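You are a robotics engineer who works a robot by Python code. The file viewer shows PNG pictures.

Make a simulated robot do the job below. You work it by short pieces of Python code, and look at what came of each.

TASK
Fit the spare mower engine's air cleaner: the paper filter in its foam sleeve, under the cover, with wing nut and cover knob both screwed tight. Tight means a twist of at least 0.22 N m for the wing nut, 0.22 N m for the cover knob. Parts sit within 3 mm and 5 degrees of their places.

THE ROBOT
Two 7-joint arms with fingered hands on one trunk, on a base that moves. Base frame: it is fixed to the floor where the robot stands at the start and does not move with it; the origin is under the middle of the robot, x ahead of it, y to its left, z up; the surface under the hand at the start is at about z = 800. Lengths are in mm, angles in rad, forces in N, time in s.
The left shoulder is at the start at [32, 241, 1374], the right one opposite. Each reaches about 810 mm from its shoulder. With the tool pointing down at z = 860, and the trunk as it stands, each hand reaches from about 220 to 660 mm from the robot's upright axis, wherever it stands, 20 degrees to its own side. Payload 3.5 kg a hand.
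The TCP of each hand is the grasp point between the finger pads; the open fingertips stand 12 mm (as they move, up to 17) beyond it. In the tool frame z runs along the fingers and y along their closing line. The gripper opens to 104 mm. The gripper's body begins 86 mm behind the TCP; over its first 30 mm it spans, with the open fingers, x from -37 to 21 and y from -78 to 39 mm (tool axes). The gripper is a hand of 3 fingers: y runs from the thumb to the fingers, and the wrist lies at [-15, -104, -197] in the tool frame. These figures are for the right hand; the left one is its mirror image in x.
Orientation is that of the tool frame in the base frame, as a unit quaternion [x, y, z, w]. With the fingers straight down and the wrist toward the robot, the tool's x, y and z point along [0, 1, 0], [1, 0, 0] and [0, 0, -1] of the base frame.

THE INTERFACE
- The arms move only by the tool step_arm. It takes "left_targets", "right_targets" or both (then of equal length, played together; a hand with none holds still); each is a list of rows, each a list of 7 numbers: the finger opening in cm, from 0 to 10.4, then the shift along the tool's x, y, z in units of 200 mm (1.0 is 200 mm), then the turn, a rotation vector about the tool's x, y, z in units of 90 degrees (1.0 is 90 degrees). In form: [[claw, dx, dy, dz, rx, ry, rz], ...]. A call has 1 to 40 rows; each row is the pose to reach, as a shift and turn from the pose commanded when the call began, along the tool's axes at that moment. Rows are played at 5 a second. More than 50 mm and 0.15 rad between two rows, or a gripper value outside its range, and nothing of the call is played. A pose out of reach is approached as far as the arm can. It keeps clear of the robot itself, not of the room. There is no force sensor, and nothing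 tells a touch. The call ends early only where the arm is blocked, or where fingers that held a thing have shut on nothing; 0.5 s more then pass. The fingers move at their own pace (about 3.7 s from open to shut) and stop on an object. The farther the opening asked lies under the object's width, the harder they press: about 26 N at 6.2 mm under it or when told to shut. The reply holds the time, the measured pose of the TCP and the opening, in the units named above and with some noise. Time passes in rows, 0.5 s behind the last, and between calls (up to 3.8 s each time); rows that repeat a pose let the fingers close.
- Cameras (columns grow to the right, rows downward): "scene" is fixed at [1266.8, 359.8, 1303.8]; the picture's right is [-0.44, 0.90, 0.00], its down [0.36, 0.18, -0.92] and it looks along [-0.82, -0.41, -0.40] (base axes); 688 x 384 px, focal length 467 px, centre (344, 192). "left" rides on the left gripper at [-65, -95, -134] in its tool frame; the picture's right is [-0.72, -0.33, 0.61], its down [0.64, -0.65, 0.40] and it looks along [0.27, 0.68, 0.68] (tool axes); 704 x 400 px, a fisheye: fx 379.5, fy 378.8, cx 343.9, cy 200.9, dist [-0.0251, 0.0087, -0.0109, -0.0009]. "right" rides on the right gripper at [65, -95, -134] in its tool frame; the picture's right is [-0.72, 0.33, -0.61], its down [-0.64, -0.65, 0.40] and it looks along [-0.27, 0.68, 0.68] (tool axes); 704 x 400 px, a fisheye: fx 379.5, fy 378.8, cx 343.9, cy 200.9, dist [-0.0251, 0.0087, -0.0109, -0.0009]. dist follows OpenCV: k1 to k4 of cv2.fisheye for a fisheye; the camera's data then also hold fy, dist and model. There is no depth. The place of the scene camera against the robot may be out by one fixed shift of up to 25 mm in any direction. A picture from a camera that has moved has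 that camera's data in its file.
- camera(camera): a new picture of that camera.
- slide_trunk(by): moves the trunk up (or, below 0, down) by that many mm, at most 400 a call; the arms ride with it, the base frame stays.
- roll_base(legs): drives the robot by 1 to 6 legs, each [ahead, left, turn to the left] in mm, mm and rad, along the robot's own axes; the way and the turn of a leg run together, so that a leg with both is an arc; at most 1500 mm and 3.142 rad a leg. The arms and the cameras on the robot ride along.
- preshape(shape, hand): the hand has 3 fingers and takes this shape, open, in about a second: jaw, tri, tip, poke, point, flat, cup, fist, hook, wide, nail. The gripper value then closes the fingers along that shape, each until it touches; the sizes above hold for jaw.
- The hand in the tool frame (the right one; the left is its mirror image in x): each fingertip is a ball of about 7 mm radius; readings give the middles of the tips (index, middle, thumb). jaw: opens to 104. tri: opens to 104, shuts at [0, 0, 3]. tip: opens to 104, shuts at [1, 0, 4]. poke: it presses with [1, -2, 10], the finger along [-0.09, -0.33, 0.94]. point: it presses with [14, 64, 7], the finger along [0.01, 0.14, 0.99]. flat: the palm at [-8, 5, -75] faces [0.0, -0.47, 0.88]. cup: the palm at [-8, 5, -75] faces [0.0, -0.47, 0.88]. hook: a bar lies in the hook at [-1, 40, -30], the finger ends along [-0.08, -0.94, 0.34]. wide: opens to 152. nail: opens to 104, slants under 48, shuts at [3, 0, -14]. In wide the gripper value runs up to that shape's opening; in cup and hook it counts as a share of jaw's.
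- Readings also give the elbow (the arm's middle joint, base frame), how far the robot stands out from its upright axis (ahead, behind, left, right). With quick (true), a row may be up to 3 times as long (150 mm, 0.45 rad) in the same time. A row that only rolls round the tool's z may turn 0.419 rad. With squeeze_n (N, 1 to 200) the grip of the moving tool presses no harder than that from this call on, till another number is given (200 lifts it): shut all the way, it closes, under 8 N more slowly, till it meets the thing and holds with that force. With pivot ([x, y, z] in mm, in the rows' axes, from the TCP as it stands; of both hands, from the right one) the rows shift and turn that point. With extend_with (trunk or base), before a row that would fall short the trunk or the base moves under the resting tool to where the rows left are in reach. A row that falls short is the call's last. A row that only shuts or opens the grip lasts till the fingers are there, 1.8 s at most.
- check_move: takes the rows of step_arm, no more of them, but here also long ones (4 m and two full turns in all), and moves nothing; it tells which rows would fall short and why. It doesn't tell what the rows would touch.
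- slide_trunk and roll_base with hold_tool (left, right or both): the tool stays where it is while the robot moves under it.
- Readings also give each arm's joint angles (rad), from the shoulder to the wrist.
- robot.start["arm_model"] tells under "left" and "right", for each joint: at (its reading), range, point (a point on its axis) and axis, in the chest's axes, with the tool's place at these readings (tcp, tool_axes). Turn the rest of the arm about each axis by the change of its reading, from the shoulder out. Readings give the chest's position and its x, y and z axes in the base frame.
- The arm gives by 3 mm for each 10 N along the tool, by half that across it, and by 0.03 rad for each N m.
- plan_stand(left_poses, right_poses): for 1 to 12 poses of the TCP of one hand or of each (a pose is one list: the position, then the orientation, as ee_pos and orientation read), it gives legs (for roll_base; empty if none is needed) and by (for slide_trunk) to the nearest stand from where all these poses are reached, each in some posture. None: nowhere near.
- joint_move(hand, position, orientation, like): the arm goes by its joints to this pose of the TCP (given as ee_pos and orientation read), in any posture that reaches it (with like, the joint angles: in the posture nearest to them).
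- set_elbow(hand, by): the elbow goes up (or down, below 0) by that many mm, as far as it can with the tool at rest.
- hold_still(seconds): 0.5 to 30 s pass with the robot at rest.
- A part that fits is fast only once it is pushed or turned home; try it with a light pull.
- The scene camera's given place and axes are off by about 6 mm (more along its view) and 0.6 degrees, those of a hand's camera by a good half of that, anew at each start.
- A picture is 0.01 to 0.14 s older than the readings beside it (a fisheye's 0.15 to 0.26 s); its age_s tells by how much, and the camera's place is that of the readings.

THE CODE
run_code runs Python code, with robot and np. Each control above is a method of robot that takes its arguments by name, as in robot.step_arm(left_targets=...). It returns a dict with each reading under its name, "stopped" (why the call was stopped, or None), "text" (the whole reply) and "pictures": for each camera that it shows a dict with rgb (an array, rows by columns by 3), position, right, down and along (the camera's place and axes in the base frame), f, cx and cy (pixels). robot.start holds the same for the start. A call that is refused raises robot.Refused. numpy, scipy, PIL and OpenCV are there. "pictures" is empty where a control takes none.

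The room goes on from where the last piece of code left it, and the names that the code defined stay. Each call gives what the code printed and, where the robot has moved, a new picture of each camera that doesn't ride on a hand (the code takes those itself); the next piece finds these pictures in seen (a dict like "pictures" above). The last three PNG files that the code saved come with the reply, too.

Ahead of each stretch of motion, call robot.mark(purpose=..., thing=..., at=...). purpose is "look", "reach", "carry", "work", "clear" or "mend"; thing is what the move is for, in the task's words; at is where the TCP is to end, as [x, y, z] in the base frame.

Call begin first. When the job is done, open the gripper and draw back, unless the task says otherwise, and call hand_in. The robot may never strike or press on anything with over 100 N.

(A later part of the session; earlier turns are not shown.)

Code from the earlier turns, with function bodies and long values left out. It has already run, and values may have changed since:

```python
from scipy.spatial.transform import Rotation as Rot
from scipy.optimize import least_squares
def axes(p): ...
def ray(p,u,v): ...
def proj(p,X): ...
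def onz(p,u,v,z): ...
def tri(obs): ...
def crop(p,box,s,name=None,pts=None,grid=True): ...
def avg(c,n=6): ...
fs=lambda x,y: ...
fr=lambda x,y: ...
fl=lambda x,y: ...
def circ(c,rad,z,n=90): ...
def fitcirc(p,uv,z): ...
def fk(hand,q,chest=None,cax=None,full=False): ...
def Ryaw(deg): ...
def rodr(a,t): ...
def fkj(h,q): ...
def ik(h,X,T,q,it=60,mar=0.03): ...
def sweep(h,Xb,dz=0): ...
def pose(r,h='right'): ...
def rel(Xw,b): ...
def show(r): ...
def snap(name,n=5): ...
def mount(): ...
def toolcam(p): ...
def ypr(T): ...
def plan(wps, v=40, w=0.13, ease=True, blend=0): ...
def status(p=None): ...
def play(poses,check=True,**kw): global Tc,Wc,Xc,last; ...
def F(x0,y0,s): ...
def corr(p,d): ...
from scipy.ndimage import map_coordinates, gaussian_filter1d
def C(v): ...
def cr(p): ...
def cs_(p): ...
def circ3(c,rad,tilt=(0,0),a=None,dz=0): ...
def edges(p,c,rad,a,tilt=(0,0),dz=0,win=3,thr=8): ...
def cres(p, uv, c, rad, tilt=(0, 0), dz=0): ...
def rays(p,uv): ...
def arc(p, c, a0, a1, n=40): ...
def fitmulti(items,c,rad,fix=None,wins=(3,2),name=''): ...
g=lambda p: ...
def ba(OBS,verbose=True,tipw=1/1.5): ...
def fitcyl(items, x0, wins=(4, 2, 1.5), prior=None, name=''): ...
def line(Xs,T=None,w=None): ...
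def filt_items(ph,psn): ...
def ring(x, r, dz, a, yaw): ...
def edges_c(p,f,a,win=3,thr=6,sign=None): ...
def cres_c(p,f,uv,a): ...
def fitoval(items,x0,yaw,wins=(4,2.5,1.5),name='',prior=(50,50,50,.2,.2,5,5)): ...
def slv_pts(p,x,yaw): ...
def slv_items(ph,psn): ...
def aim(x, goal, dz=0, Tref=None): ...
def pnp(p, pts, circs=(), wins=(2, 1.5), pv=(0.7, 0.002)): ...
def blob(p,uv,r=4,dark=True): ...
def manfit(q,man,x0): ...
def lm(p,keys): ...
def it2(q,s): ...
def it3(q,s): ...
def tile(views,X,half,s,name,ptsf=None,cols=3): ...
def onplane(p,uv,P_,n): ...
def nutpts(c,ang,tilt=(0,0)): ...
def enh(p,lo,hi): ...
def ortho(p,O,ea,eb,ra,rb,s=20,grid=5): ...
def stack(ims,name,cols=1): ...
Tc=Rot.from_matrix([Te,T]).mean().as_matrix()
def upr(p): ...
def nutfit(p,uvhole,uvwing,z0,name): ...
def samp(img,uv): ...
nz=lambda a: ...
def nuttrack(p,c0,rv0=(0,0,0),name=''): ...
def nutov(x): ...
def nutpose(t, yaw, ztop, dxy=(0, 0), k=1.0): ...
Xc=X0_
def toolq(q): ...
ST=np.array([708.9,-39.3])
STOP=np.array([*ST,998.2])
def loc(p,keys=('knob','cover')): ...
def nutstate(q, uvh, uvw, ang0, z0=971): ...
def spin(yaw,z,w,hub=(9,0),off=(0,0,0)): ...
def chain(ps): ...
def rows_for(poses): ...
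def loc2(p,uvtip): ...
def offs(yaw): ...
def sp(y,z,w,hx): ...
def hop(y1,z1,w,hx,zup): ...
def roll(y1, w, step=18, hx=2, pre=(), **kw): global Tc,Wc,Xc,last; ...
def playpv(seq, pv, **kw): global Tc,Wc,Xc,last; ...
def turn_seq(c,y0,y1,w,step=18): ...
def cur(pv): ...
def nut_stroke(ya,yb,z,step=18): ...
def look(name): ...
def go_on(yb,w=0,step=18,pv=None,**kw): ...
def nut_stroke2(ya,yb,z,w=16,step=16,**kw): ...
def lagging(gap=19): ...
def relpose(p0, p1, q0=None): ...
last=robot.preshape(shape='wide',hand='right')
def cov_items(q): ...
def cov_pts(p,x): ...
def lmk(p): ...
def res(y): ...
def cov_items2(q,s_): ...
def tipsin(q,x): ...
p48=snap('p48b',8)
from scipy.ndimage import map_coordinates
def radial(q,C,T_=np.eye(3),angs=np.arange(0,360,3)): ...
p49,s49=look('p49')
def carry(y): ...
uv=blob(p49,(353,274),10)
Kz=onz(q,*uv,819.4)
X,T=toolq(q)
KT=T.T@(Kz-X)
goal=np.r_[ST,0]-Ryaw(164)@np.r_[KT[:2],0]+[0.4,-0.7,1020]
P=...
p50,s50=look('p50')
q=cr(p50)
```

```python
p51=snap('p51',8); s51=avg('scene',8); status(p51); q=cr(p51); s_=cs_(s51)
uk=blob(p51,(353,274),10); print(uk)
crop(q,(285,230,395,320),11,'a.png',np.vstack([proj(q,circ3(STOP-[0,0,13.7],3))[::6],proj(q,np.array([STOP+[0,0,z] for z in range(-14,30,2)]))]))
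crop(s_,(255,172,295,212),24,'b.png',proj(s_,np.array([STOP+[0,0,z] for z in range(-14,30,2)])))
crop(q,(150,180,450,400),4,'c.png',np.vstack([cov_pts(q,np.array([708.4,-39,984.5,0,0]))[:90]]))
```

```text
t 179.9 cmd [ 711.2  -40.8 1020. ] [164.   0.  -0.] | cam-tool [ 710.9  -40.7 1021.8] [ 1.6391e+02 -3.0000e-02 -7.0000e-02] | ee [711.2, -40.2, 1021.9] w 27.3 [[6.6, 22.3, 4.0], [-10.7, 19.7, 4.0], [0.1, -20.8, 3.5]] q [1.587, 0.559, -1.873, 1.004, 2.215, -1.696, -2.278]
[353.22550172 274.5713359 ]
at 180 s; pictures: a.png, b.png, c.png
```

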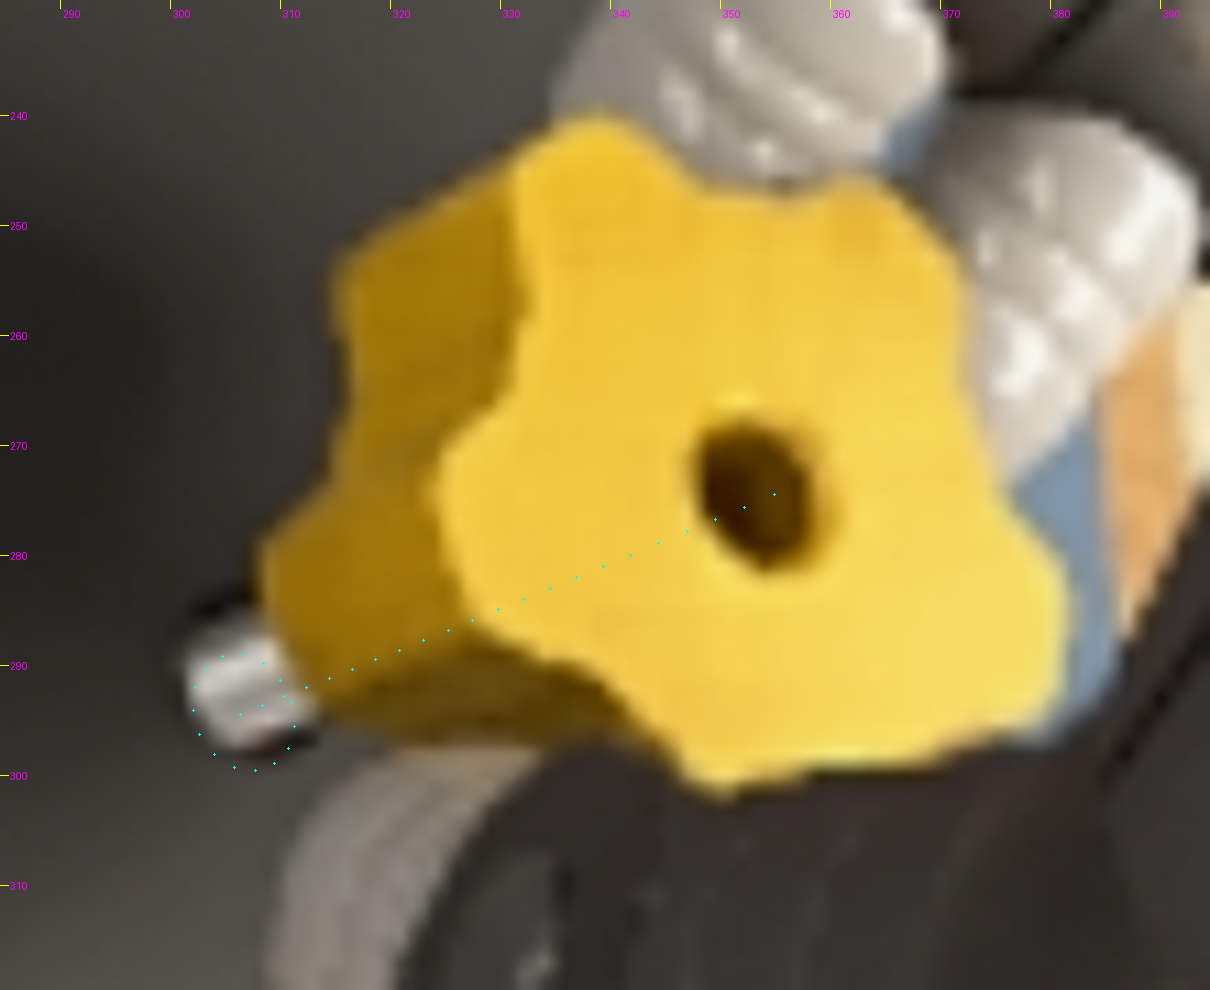

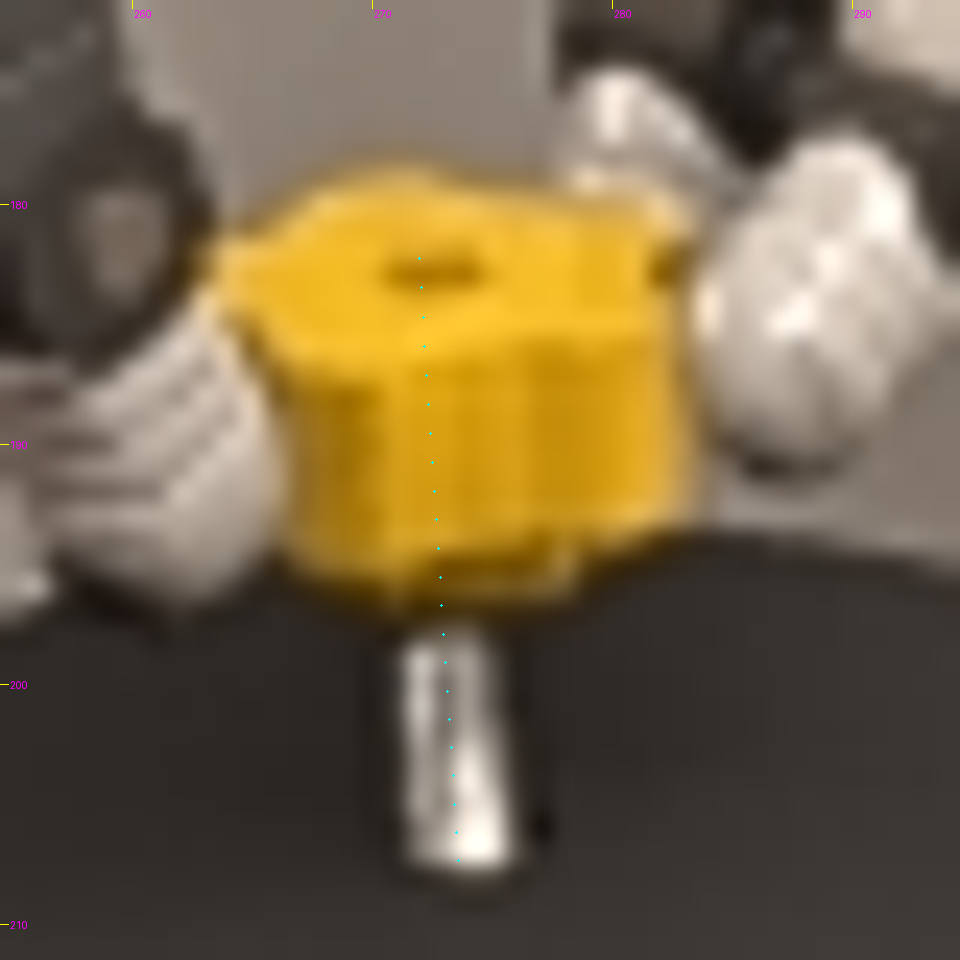

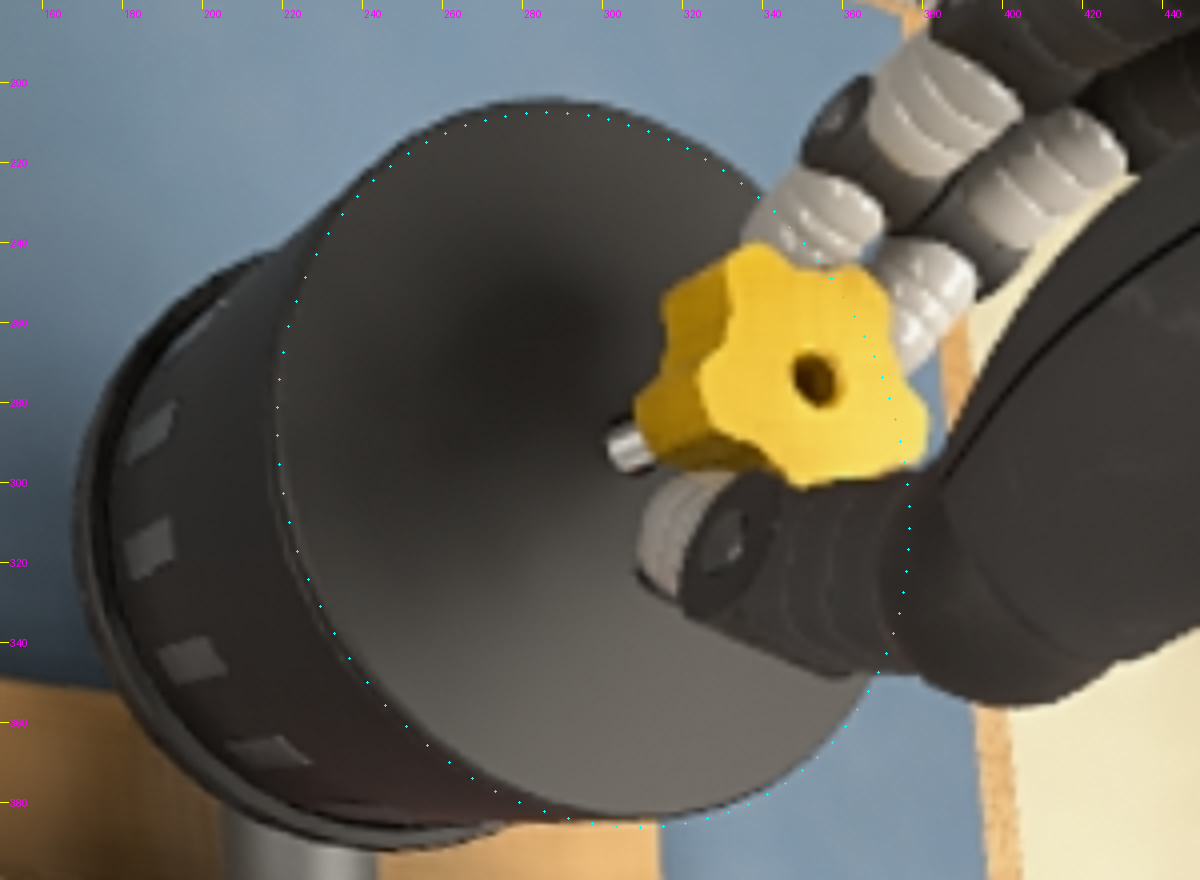

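```python
def shiftcam(q,P_,uv):
    o,d=ray(q,*uv); q=dict(q); q['position']=o+(np.eye(3)-np.outer(d,d))@(np.array(P_)-o); return q
def rstar(a): d=np.abs((a+36)%72-36); return np.interp(d,[0,9,12,15,18,21,24,27,36],[17.65,17.6,17.3,16.6,15.7,14.9,14.1,13.7,13.55])
def star(x,a,dz=0,r=None):
    r=rstar(a) if r is None else r+0*a; b=np.radians(a+x[5])
    return x[:3]+Rot.from_rotvec([x[3],x[4],0]).apply(np.c_[r*np.cos(b),r*np.sin(b),0*a+dz])
def sedges(p,x,a,dz,r,win,thr=10):
    uv=proj(p,star(x,a,dz,r)); t=proj(p,star(x,a+1.5,dz,r))-proj(p,star(x,a-1.5,dz,r)); t/=np.linalg.norm(t,axis=1)[:,None]; n=np.c_[t[:,1],-t[:,0]]
    s=np.arange(-win-1,win+1.01,.1); img=p['rgb'].astype(float); img=np.stack([img@[.3,.59,.11]*1.5,(img[...,0]-img[...,2])*.6],2); out=[]
    for k in range(len(a)):
        qq=uv[k]+s[:,None]*n[k]; pr=np.stack([map_coordinates(img[...,c],[qq[:,1],qq[:,0]],order=1,mode='nearest') for c in range(2)],1)
        g=np.linalg.norm(gaussian_filter1d(pr,5,axis=0,order=1,mode='nearest'),axis=1)[10:-10]*10; i=g.argmax()
        if g[i]>thr and 0<i<len(g)-1: out.append([a[k],*qq[i+10],*n[k]])
    return np.array(out).reshape(-1,5)
def fitknob(q,x0,s_=None,us=None,top=(-135,-5),top2=(65,225),bot=(-80,10),prior=(30,30,30,.3,.3,30),wins=(4,2.5,1.5,1.5),show=True):
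    x0=np.array(x0,float); x=x0.copy()
    for win in wins:
        b=np.degrees(np.arctan2(*(q['position']-x[:3])[1::-1]))-x[5]
        E=[(sedges(q,x,b+np.arange(*rg,2.),dz,r,win),dz,r) for rg,dz,r in [(top,0,None),(top2,0,None),(bot,-12,None)] if rg]+[(sedges(q,x,np.arange(0,360,15.),0,3.4,min(win,2.5)),0,3.4)]
        def res(y):
            o=[((proj(q,star(y,e[:,0],dz,r))-e[:,1:3])*e[:,3:]).sum(1) for e,dz,r in E if len(e)]
            if us is not None: o.append(np.tile(proj(s_,y[None,:3])[0]-us,15))
            o.append(np.tile((y-x0)/prior*.3,5)); return np.concatenate(o)
        sol=least_squares(res,x,loss='soft_l1',f_scale=.3,x_scale=[1,1,1,.05,.05,3]); x=sol.x
    if show: print('knob',x[:3].round(2),'tilt',np.degrees(x[3:5]).round(1),'ang',x[5].round(1),'med',np.median(np.abs(sol.fun)).round(2),'bottom',(x[:3]+Rot.from_rotvec([x[3],x[4],0]).apply([0,0,-18])).round(2))
    return x
def kpts(p,x): a=np.arange(0,360,3.); return np.vstack([proj(p,star(x,a)),proj(p,star(x,a,-12)),proj(p,star(x,a[::8],0,3.4))])
q2=shiftcam(q,STOP-[0,0,13.7],(306.0,292.0)); print(q2['position']-q['position'],toolq(q2)[0])
us=np.array([272.55,182.85]); K0,e=tri([(q2,*uk),(s_,*us)]); print(K0,e)
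k51=fitknob(q2,[*K0,0,0,160],s_,us)
fitknob(q2,k51)
X,T=toolq(q2); print('in tool',T.T@(k51[:3]-X))
crop(q2,(285,230,395,320),11,'a.png',kpts(q2,k51)); crop(s_,(255,172,295,212),24,'b.png',np.vstack([kpts(s_,k51),proj(s_,star(k51,np.arange(0,360,10.),-18,8))]))
k48=fitknob(cr(p48),[552.1,-34.5,819.4,0,0,54],top=(-135,40),top2=(100,225),bot=(-80,50))
```

```text
[ 1.10635514  0.72291997 -0.09044457] [ 712.02960789  -40.0189353  1021.71583204]
[ 709.35673568  -38.40359232 1025.18063259] [0.5, 0.5]
knob [ 709.77  -38.79 1025.56] tilt [-0.5 -0.3] ang 156.6 med 0.29 bottom [ 709.85  -38.95 1007.56]
knob [ 710.58  -39.69 1026.89] tilt [-1.  -0.7] ang 156.9 med 0.25 bottom [ 710.81  -40.02 1008.89]
in tool [-0.55146048  2.5110645  -3.84461628]
knob [551.92 -34.37 820.12] tilt [-0.4  0.9] ang 54.0 med 0.19 bottom [551.62 -34.49 802.12]
at 180 s; pictures: a.png, b.png
```

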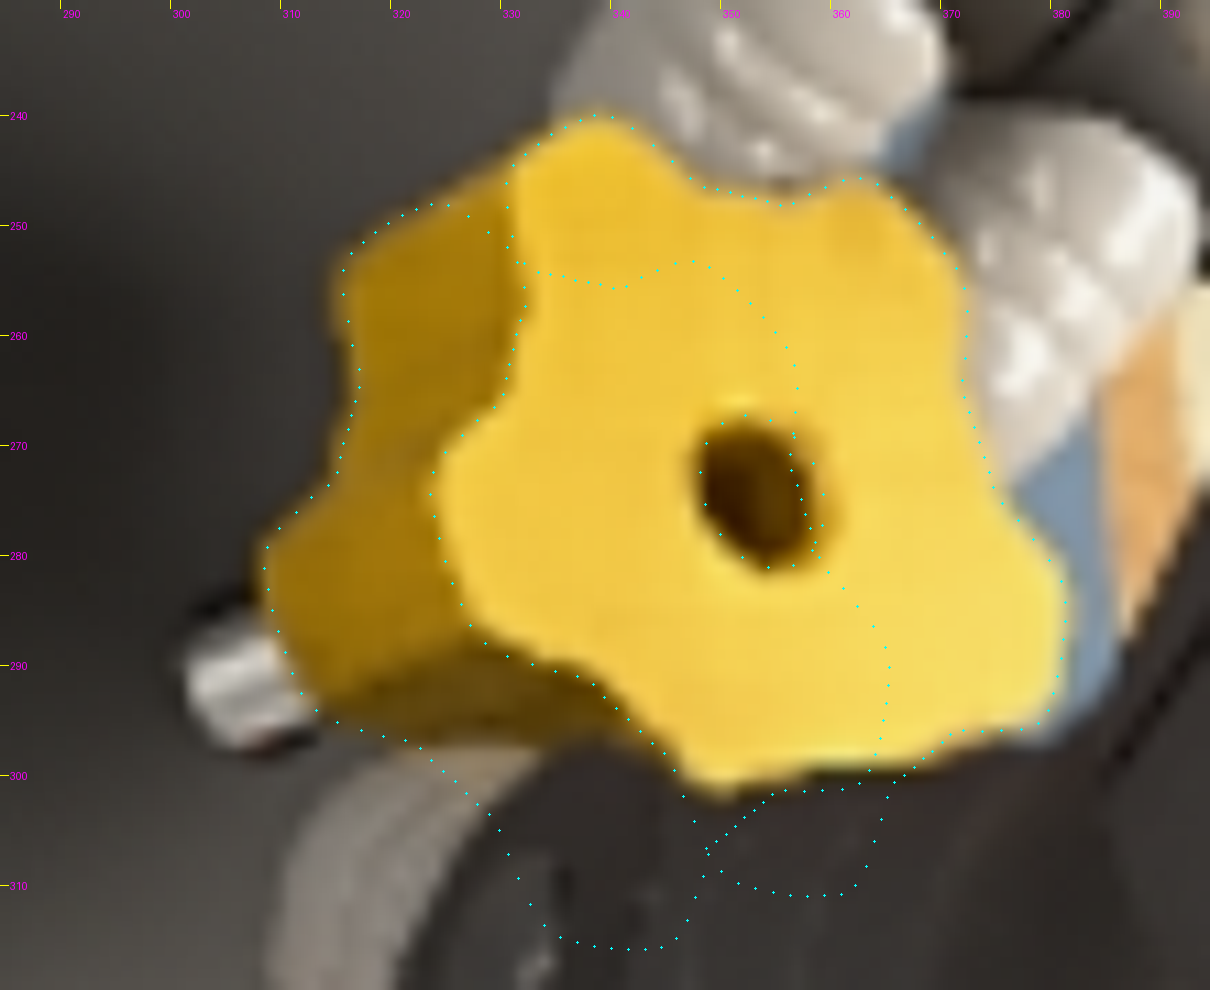

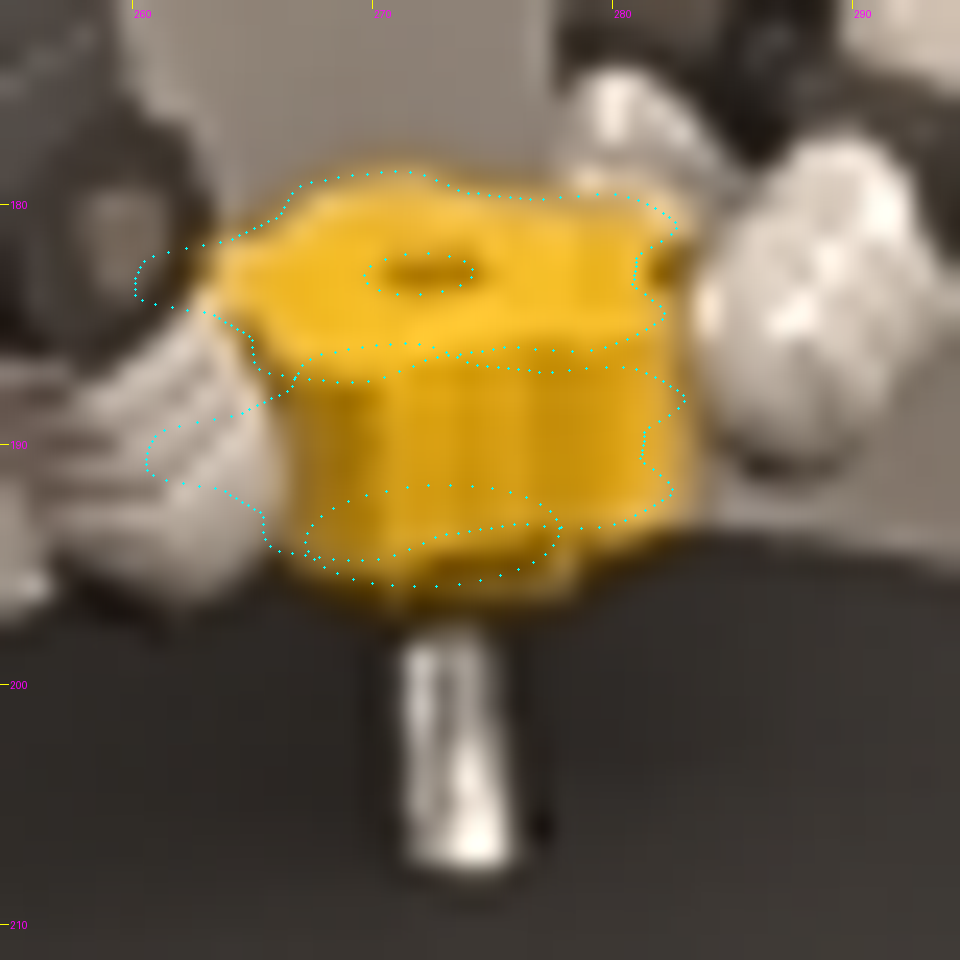

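```python
X0=Xc.copy(); d=np.array([-0.4,-0.9,0])
play(line([X0+d+[0,0,z] for z in (-3,-6.5,-9.5,-11.5,-11.5)]),squeeze_n=10)
def kscene(s,guess):
    im=s['rgb'][...,0].astype(float)+s['rgb'][...,1]; u,v=guess
    yy,xx=np.mgrid[0:im.shape[0],0:im.shape[1]]
    for _ in range(4):
        m=(np.abs(xx-u)<=3.6)&(np.abs(yy-v)<=1.8); vals=im[m]; w=np.clip(np.median(vals)-10-vals,0,None); u,v=(w*xx[m]).sum()/w.sum(),(w*yy[m]).sum()/w.sum()
    return np.array([u,v])
def kz(s,us):
    zz=np.arange(990,1040,.02); uv=proj(cs_(s),np.c_[0*zz+ST[0],0*zz+ST[1],zz]); i=np.argmin(np.abs(uv[:,1]-us[1])); return round(zz[i],2),round((us[0]-uv[i,0])*1.6,2)
u=kscene(s51,(272.5,183)); print(u,kz(s51,u))
p52,s52=look('p52'); q=cr(p52); s_=cs_(s52)
u=kscene(s52,(272.7,190)); print(u,kz(s52,u),blob(p52,(353,274),10))
k52=fitknob(q,k51+[-.4,-.9,-11.5,0,0,0],s_,u)
crop(q,(285,230,395,320),9,'a.png',kpts(q,k52)); crop(s_,(255,175,295,215),22,'b.png',proj(s_,np.array([STOP+[0,0,z] for z in range(-14,30,2)])))
```

```text
[272.64335664 182.88811189] (np.float64(1025.2), np.float64(1.02))
t 181.1 cmd [ 710.8  -41.7 1008.5] [164.   0.  -0.] | cam-tool [ 710.9  -41.2 1009.1] [ 1.6378e+02 -1.2000e-01 -1.0000e-01] | ee [710.7, -42.3, 1010.3] w 27.3 [[6.6, 22.3, 4.0], [-10.7, 19.7, 4.0], [0.1, -20.8, 3.5]] q [1.562, 0.553, -1.871, 0.99, 2.203, -1.681, -2.29]
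[52. 52. 54. 56. 56. 57. 56. 57. 91. 51. 44. 83. 41.]
[272.96398305 189.84745763] (np.float64(1013.72), np.float64(0.8)) [353.20656748 274.56167831]
knob [ 708.92  -40.34 1013.33] tilt [-0.7 -0.3] ang 156.9 med 0.29 bottom [709.02 -40.57 995.33]
at 181 s; pictures: scene, a.png, b.png
```

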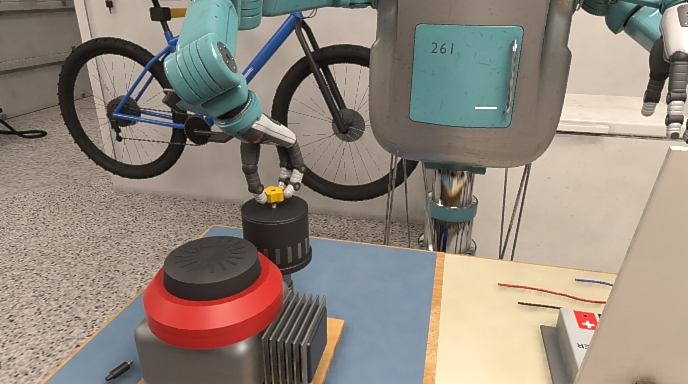

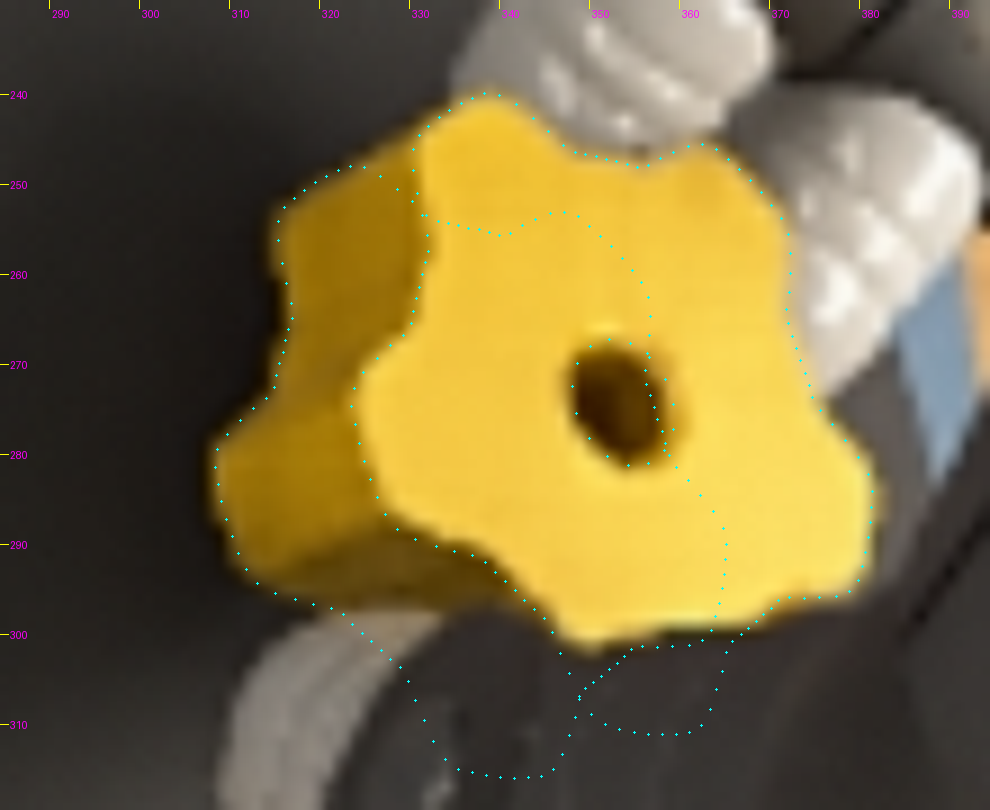

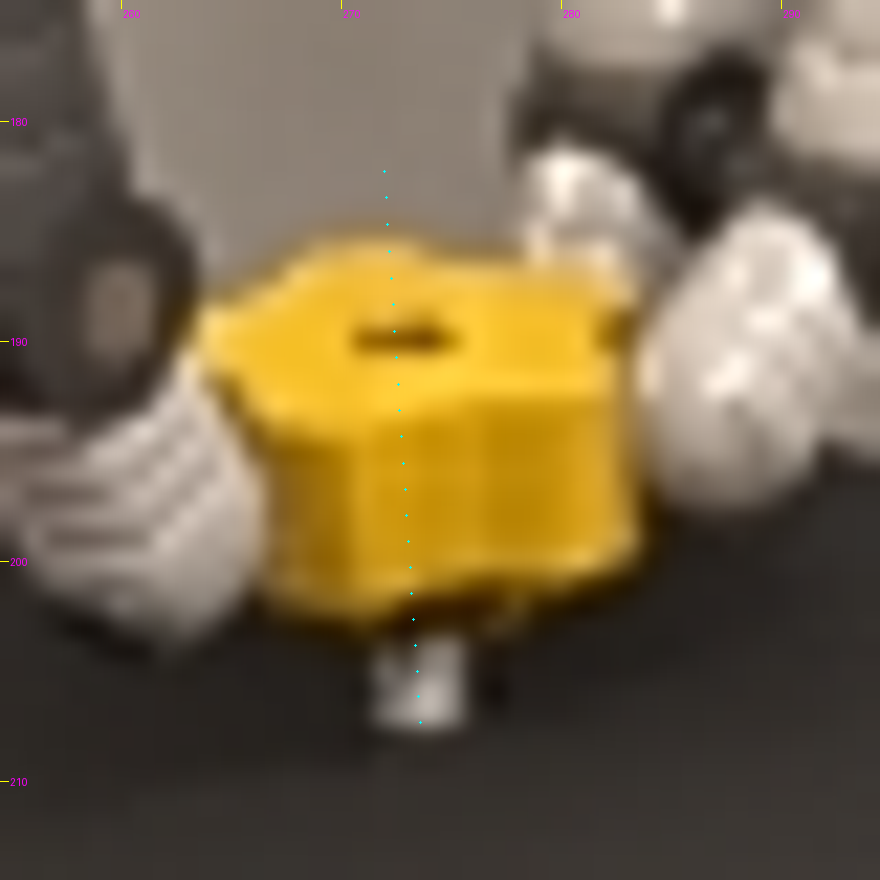

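```python
X0=Xc.copy(); d=np.array([0.2,-0.3,0])
play(line([X0+d+[0,0,z] for z in (-2.5,-4.5,-4.5)]),squeeze_n=10)
p53,s53=look('p53'); q=cr(p53); s_=cs_(s53)
u=kscene(s53,(273,191.5)); print(u,kz(s53,u),blob(p53,(353,274),10))
k53=fitknob(q,k52+[0,0,-4,0,0,0],s_,u)
crop(q,(285,230,395,320),9,'a.png',kpts(q,k53)); crop(s_,(255,175,295,215),22,'b.png',proj(s_,np.array([STOP+[0,0,z] for z in range(-14,30,2)])))
```

```text
t 181.8 cmd [ 711.  -42. 1004.] [164.   0.  -0.] | cam-tool [ 711.   -40.2 1005.5] [ 1.6383e+02 -9.0000e-02 -5.0000e-02] | ee [710.4, -41.6, 1006.4] w 27.2 [[6.2, 21.7, 4.4], [-10.7, 19.7, 4.0], [0.1, -20.8, 3.5]] q [1.553, 0.55, -1.868, 0.983, 2.201, -1.679, -2.295]
[50. 52. 53. 55. 56. 57. 56. 56. 90. 51. 44. 83. 40.]
[273.15447154 191.99837398] (np.float64(1010.14), np.float64(0.88)) [353.45127454 274.51971184]
knob [ 709.06  -39.27 1009.94] tilt [-0.6  0.9] ang 156.8 med 0.2 bottom [708.77 -39.47 991.94]
at 182 s; pictures: scene, a.png, b.png
```

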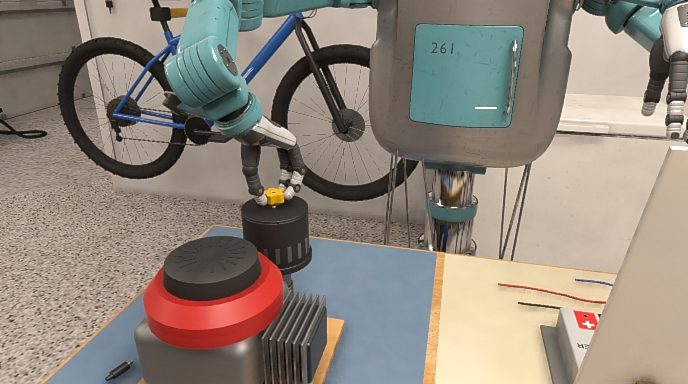

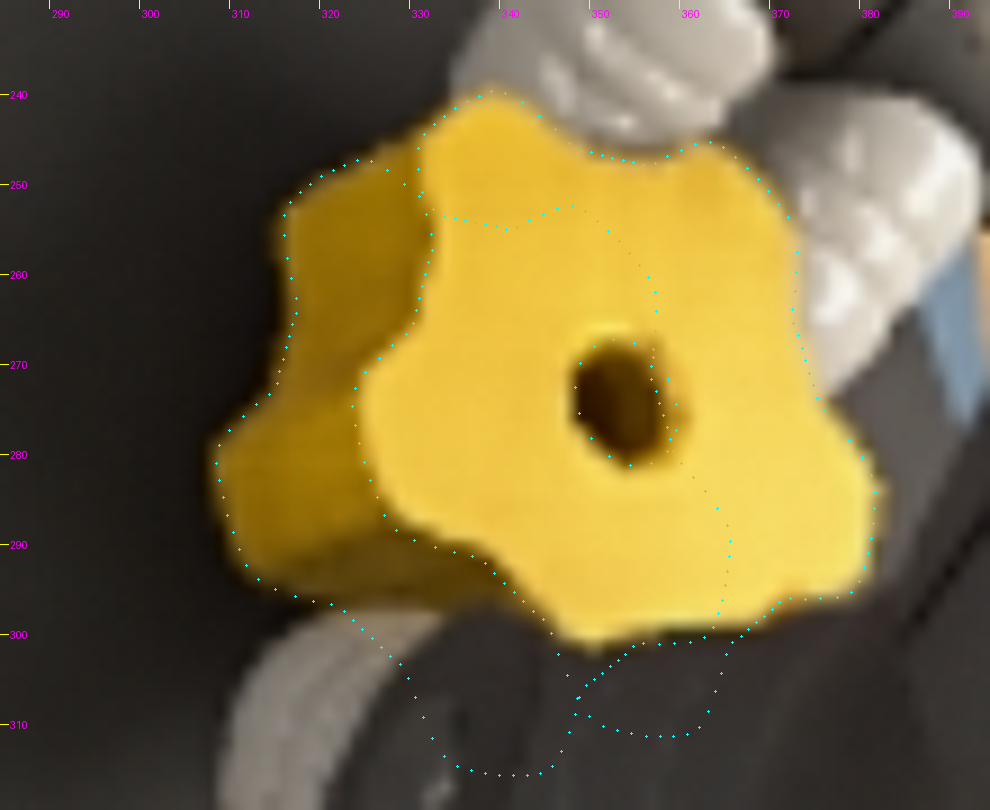

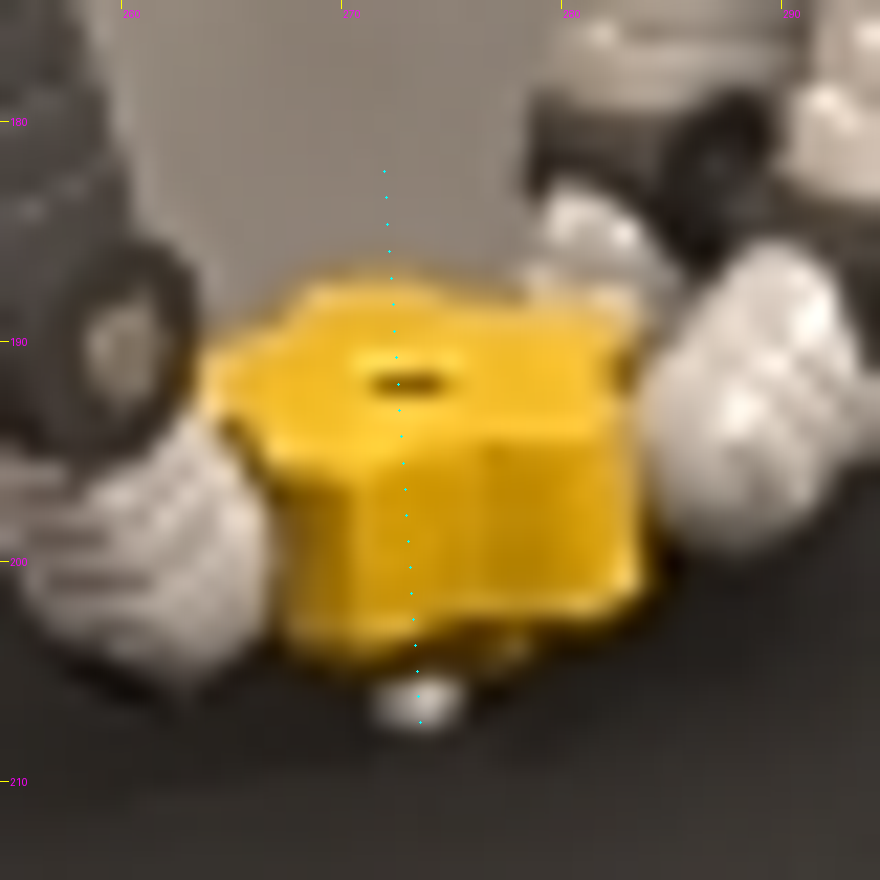

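```python
PVK=np.array([-0.5,2.4,0.])
c,y0=cur(PVK); print(c,y0)
CK=np.array([709.1,-40.4])
def stroke_seq(c0,c1,y0,y1,w,step=18):
    return [(np.array(c0)+(np.array(c1)-c0)*(y-y0)/(y1-y0),y,w) for _,y,_ in turn_seq(c0,y0,y1,w,step)]
robot.mark(purpose="work",thing="cover knob",at=[709,-40,998])
seq=stroke_seq(c,[*CK,1004.3],y0,-52,0)
playpv(seq+seq[-1:],PVK,squeeze_n=10)
p54,s54=look('p54'); q=cr(p54); s_=cs_(s54); lagging()
print(blob(p54,(353,274),10))
k54=fitknob(q,[708.9,-39.3,1009.3,0,0,-59])
crop(q,(285,230,395,320),9,'a.png',kpts(q,k54)); crop(s_,(255,175,295,215),22,'b.png',proj(s_,np.array([STOP+[0,0,z] for z in range(-14,30,2)])))
```

```text
[ 708.81344866  -40.81763243 1004.        ] 164.0
t 185.0 cmd [ 708.   -38.2 1004.3] [-52.   0.  -0.] | cam-tool [ 707.7  -38.4 1005.5] [-51.73  -0.21   0.13] | ee [708.6, -39.4, 1006.2] w 28.5 [[6.2, 21.7, 4.4], [-11.0, 20.2, 2.6], [0.1, -20.8, 3.5]] q [1.508, 0.695, -1.798, 1.897, 0.918, -1.773, 2.351]
[48. 51. 52. 54. 55. 55. 55. 56. 91. 51. 45. 84. 40.]
  finger skew 6.1 gap 28.5 yaw lag 0.28
[354.35834798 273.43650515]
knob [ 708.63  -40.57 1010.49] tilt [ 0.4 -0.6] ang -56.4 med 0.29 bottom [708.82 -40.43 992.49]
at 185 s; pictures: scene, a.png, b.png
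```

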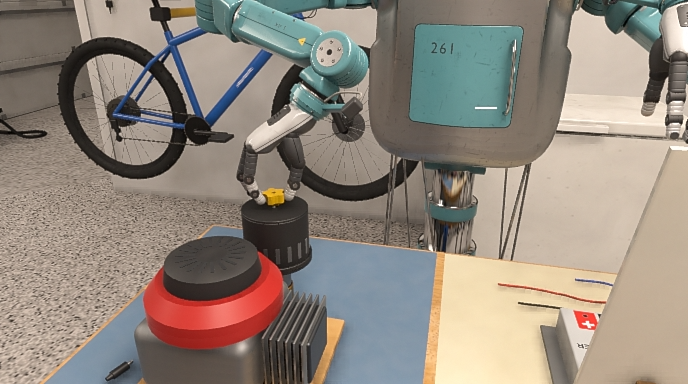

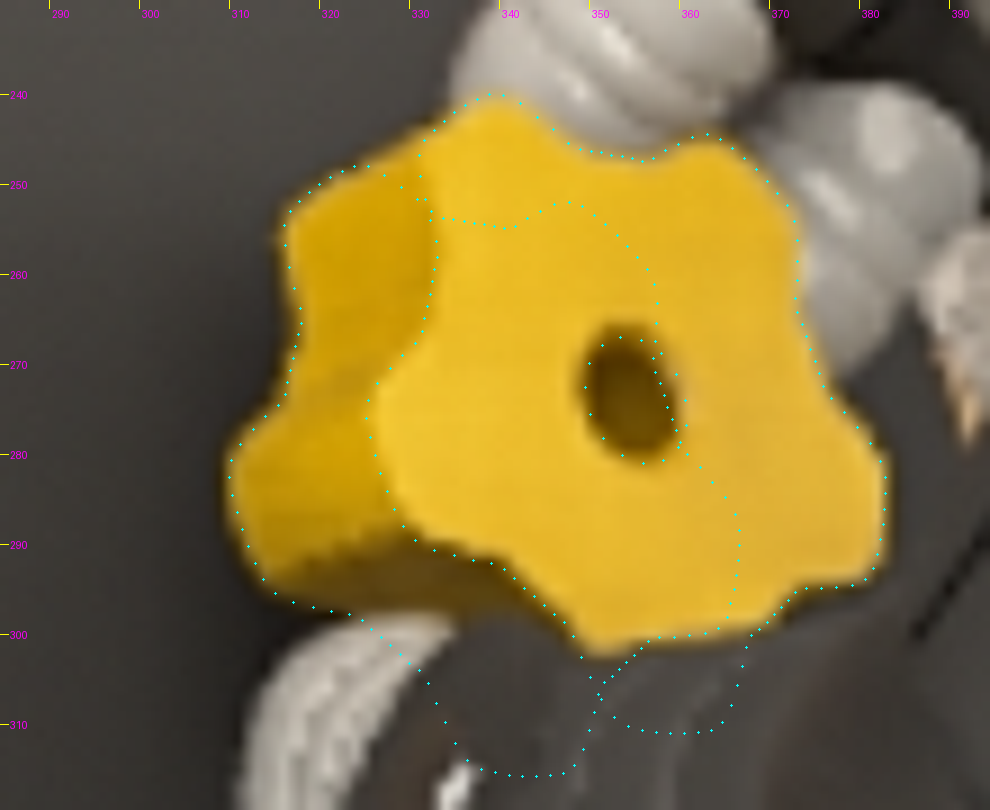

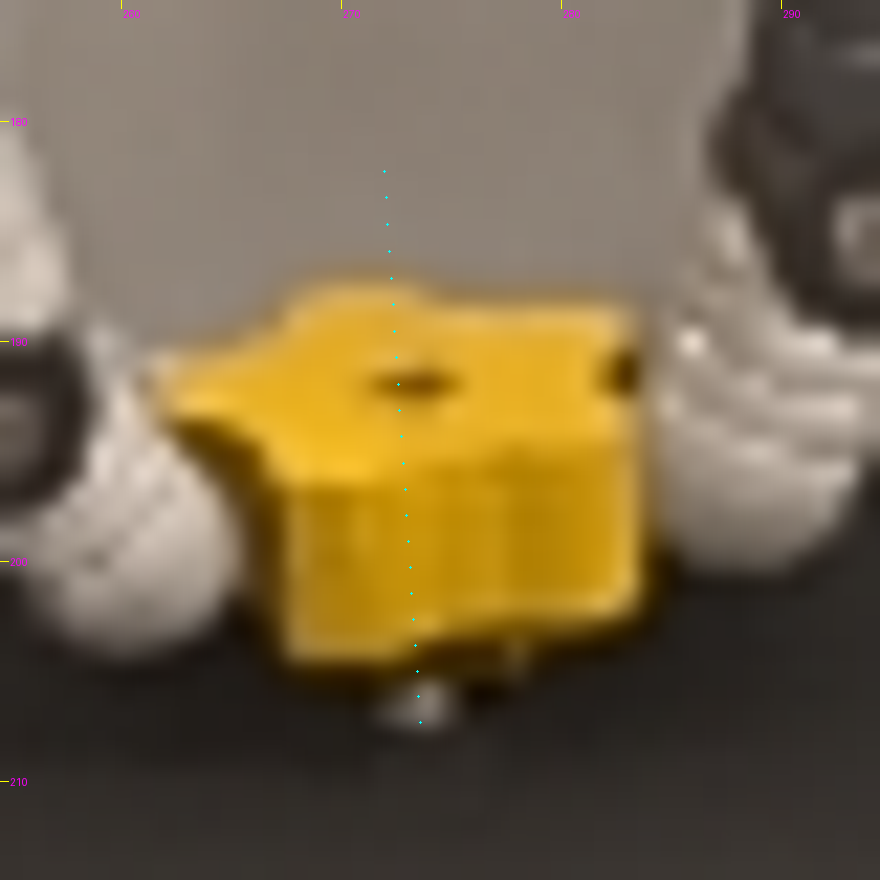

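```python
u=kscene(s54,(273,192)); print(u,kz(s54,u))
def back(z,y1=164,w=50,cxy=None):
    c,y0=cur(PVK)
    playpv([(c,y0,w)],PVK,squeeze_n=200)
    seq=stroke_seq(c,[*(CK if cxy is None else cxy),z],y0,y1,w,22)
    playpv(seq+seq[-1:],PVK)
back(1004.0)
p55,s55=look('p55'); q=cr(p55); s_=cs_(s55); lagging()
u=kscene(s55,(273,192.5)); print(u,kz(s55,u),blob(p55,(353,274),10))
k55=fitknob(q,[708.9,-39.3,1009.3,0,0,160])
crop(q,(285,220,405,330),8,'a.png',kpts(q,k55)); crop(s_,(255,175,295,215),22,'b.png',proj(s_,np.array([STOP+[0,0,z] for z in range(-14,30,2)])))
```

```text
[273.406298   192.05913978] (np.float64(1010.04), np.float64(1.28))
t 189.4 cmd [ 711.3  -41.5 1004. ] [164.   0.  -0.] | cam-tool [ 712.4  -40.6 1004.1] [1.6398e+02 3.2000e-01 2.0000e-02] | ee [712.1, -40.9, 1005.2] w 49.4 [[5.6, 32.1, 3.7], [-11.2, 32.0, 3.5], [0.1, -31.9, 3.0]] q [1.511, 0.548, -1.782, 0.962, 2.142, -1.717, -2.285]
[50. 51. 53. 55. 55. 57. 56. 57. 90. 51. 45. 83. 41.]
  finger skew 5.5 gap 50.0 yaw lag -0.1
[273.04148784 192.15021459] (np.float64(1009.9), np.float64(0.68)) [353.19035513 271.88488123]
knob [ 709.77  -40.74 1009.67] tilt [-1.2  0.6] ang 159.1 med 0.21 bottom [709.58 -41.13 991.67]
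at 189 s; pictures: scene, a.png, b.png
```

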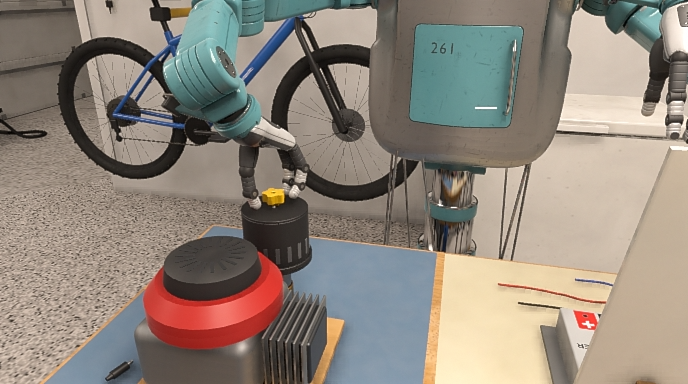

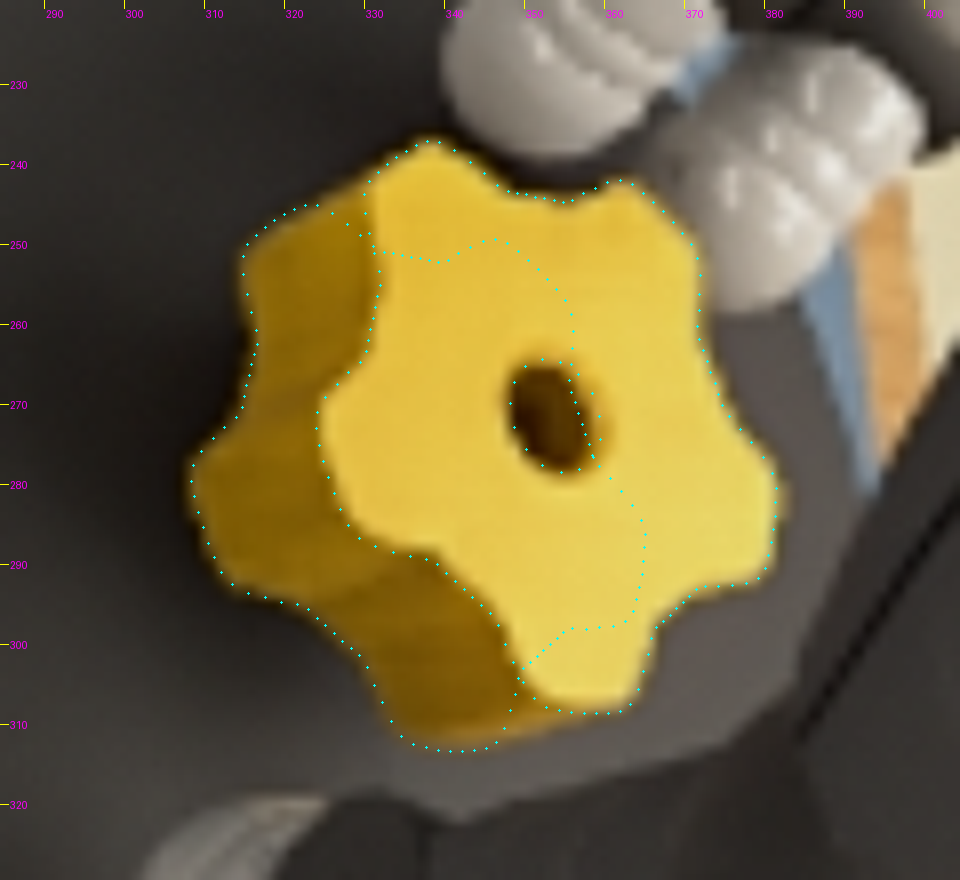

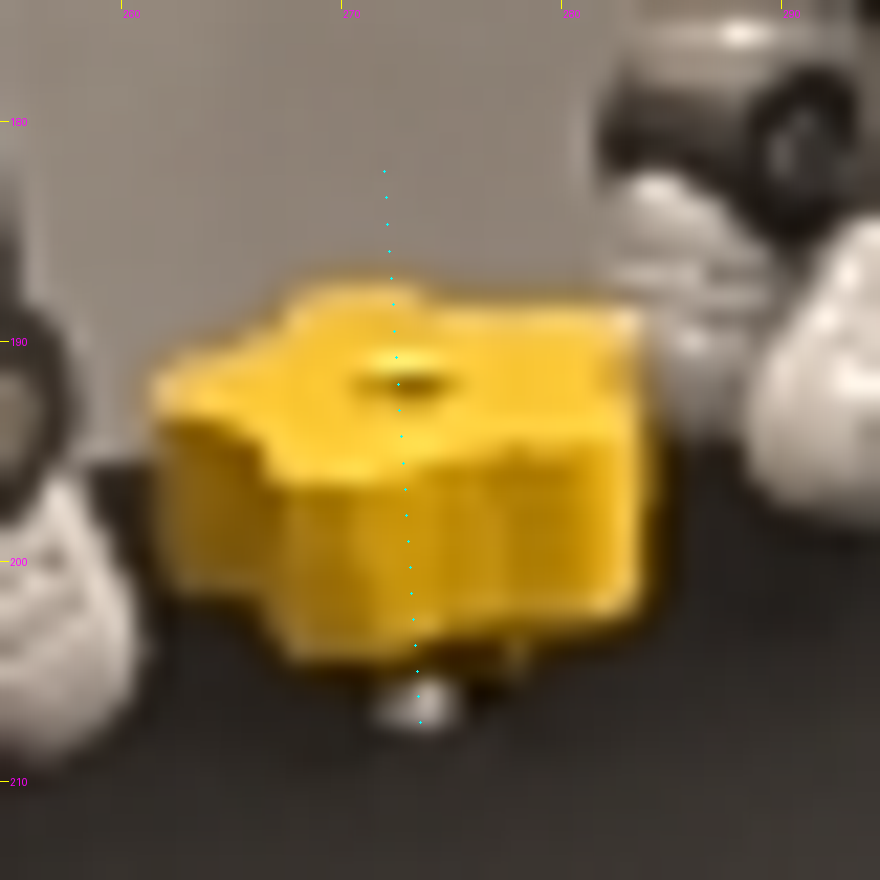

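```python
CK0=np.array([708.5,-40.8]); CK1=np.array([709.1,-40.5])
def stroke(z0,z1,yb=-52,n=10):
    c,y0=cur(PVK); c0=np.r_[CK0,z0]
    if np.linalg.norm(c-c0)>.05: playpv([(c0,y0,0)],PVK,squeeze_n=n)
    playpv([(c0,y0,0)],PVK,squeeze_n=n)
    for _ in range(3):
        if last['right_width']<31: break
        playpv([(c0,y0,0)],PVK,squeeze_n=n)
    print('  grip',last['time_s'],last['right_width'],last['right_fingertips'])
    assert 24<last['right_width']<31
    seq=stroke_seq(c0,np.r_[CK1,z1],y0,yb,0)
    playpv(seq+seq[-1:],PVK,squeeze_n=n)
def chk(name,z,pic=False):
    p=snap(name,2); s=avg('scene',4); q=cr(p); s_=cs_(s); y=cur(PVK)[1]
    u=kscene(s,proj(s_,np.array([[*ST,z]]))[0]+[.4,0]); zz=kz(s,u)
    k=fitknob(q,[*ST,zz[0],0,0,y-5],show=False); X,T=toolq(q)
    print(name,'t',last['time_s'],'ztop',float(zz[0]),'lat',float(zz[1]),'hole px',blob(p,(353,274),10).round(1),'knob-hand ang',round(k[5]-y,1),'yawlag',round(ypr(pose(last)[1])[0]-ypr(Tc)[0],2),round(ypr(toolcam(p)[1])[0]-ypr(Tc)[0],2),'dz',round(last['right_ee_pos'][2]-Xc[2],1),'w',last['right_width'],last['right_fingertips'],last['right_joint angles'])
    if pic: crop(q,(285,220,405,330),8,'a.png',kpts(q,k)); crop(s_,(255,178,295,218),22,'b.png',proj(s_,np.array([STOP+[0,0,z] for z in range(-14,30,2)])))
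    return p,s,k
stroke(1004.1,1003.7); r56=chk('p56',1009.2,True)
```

```text
grip 191.8 27.6 [[5.9, 21.8, 4.5], [-10.5, 19.8, 4.1], [-0.8, -20.8, 3.0]]
p56 t 195.0 ztop 1009.4 lat 1.62 hole px [354.3 272.8] knob-hand ang -3.8 yawlag -0.08 -0.06 dz -0.8 w 28.1 [[5.9, 20.7, 3.6], [-11.8, 20.1, 4.2], [-0.2, -20.1, 2.2]] [1.471, 0.7, -1.751, 1.894, 0.897, -1.801, 2.335]
at 195 s; pictures: scene, a.png, b.png
```

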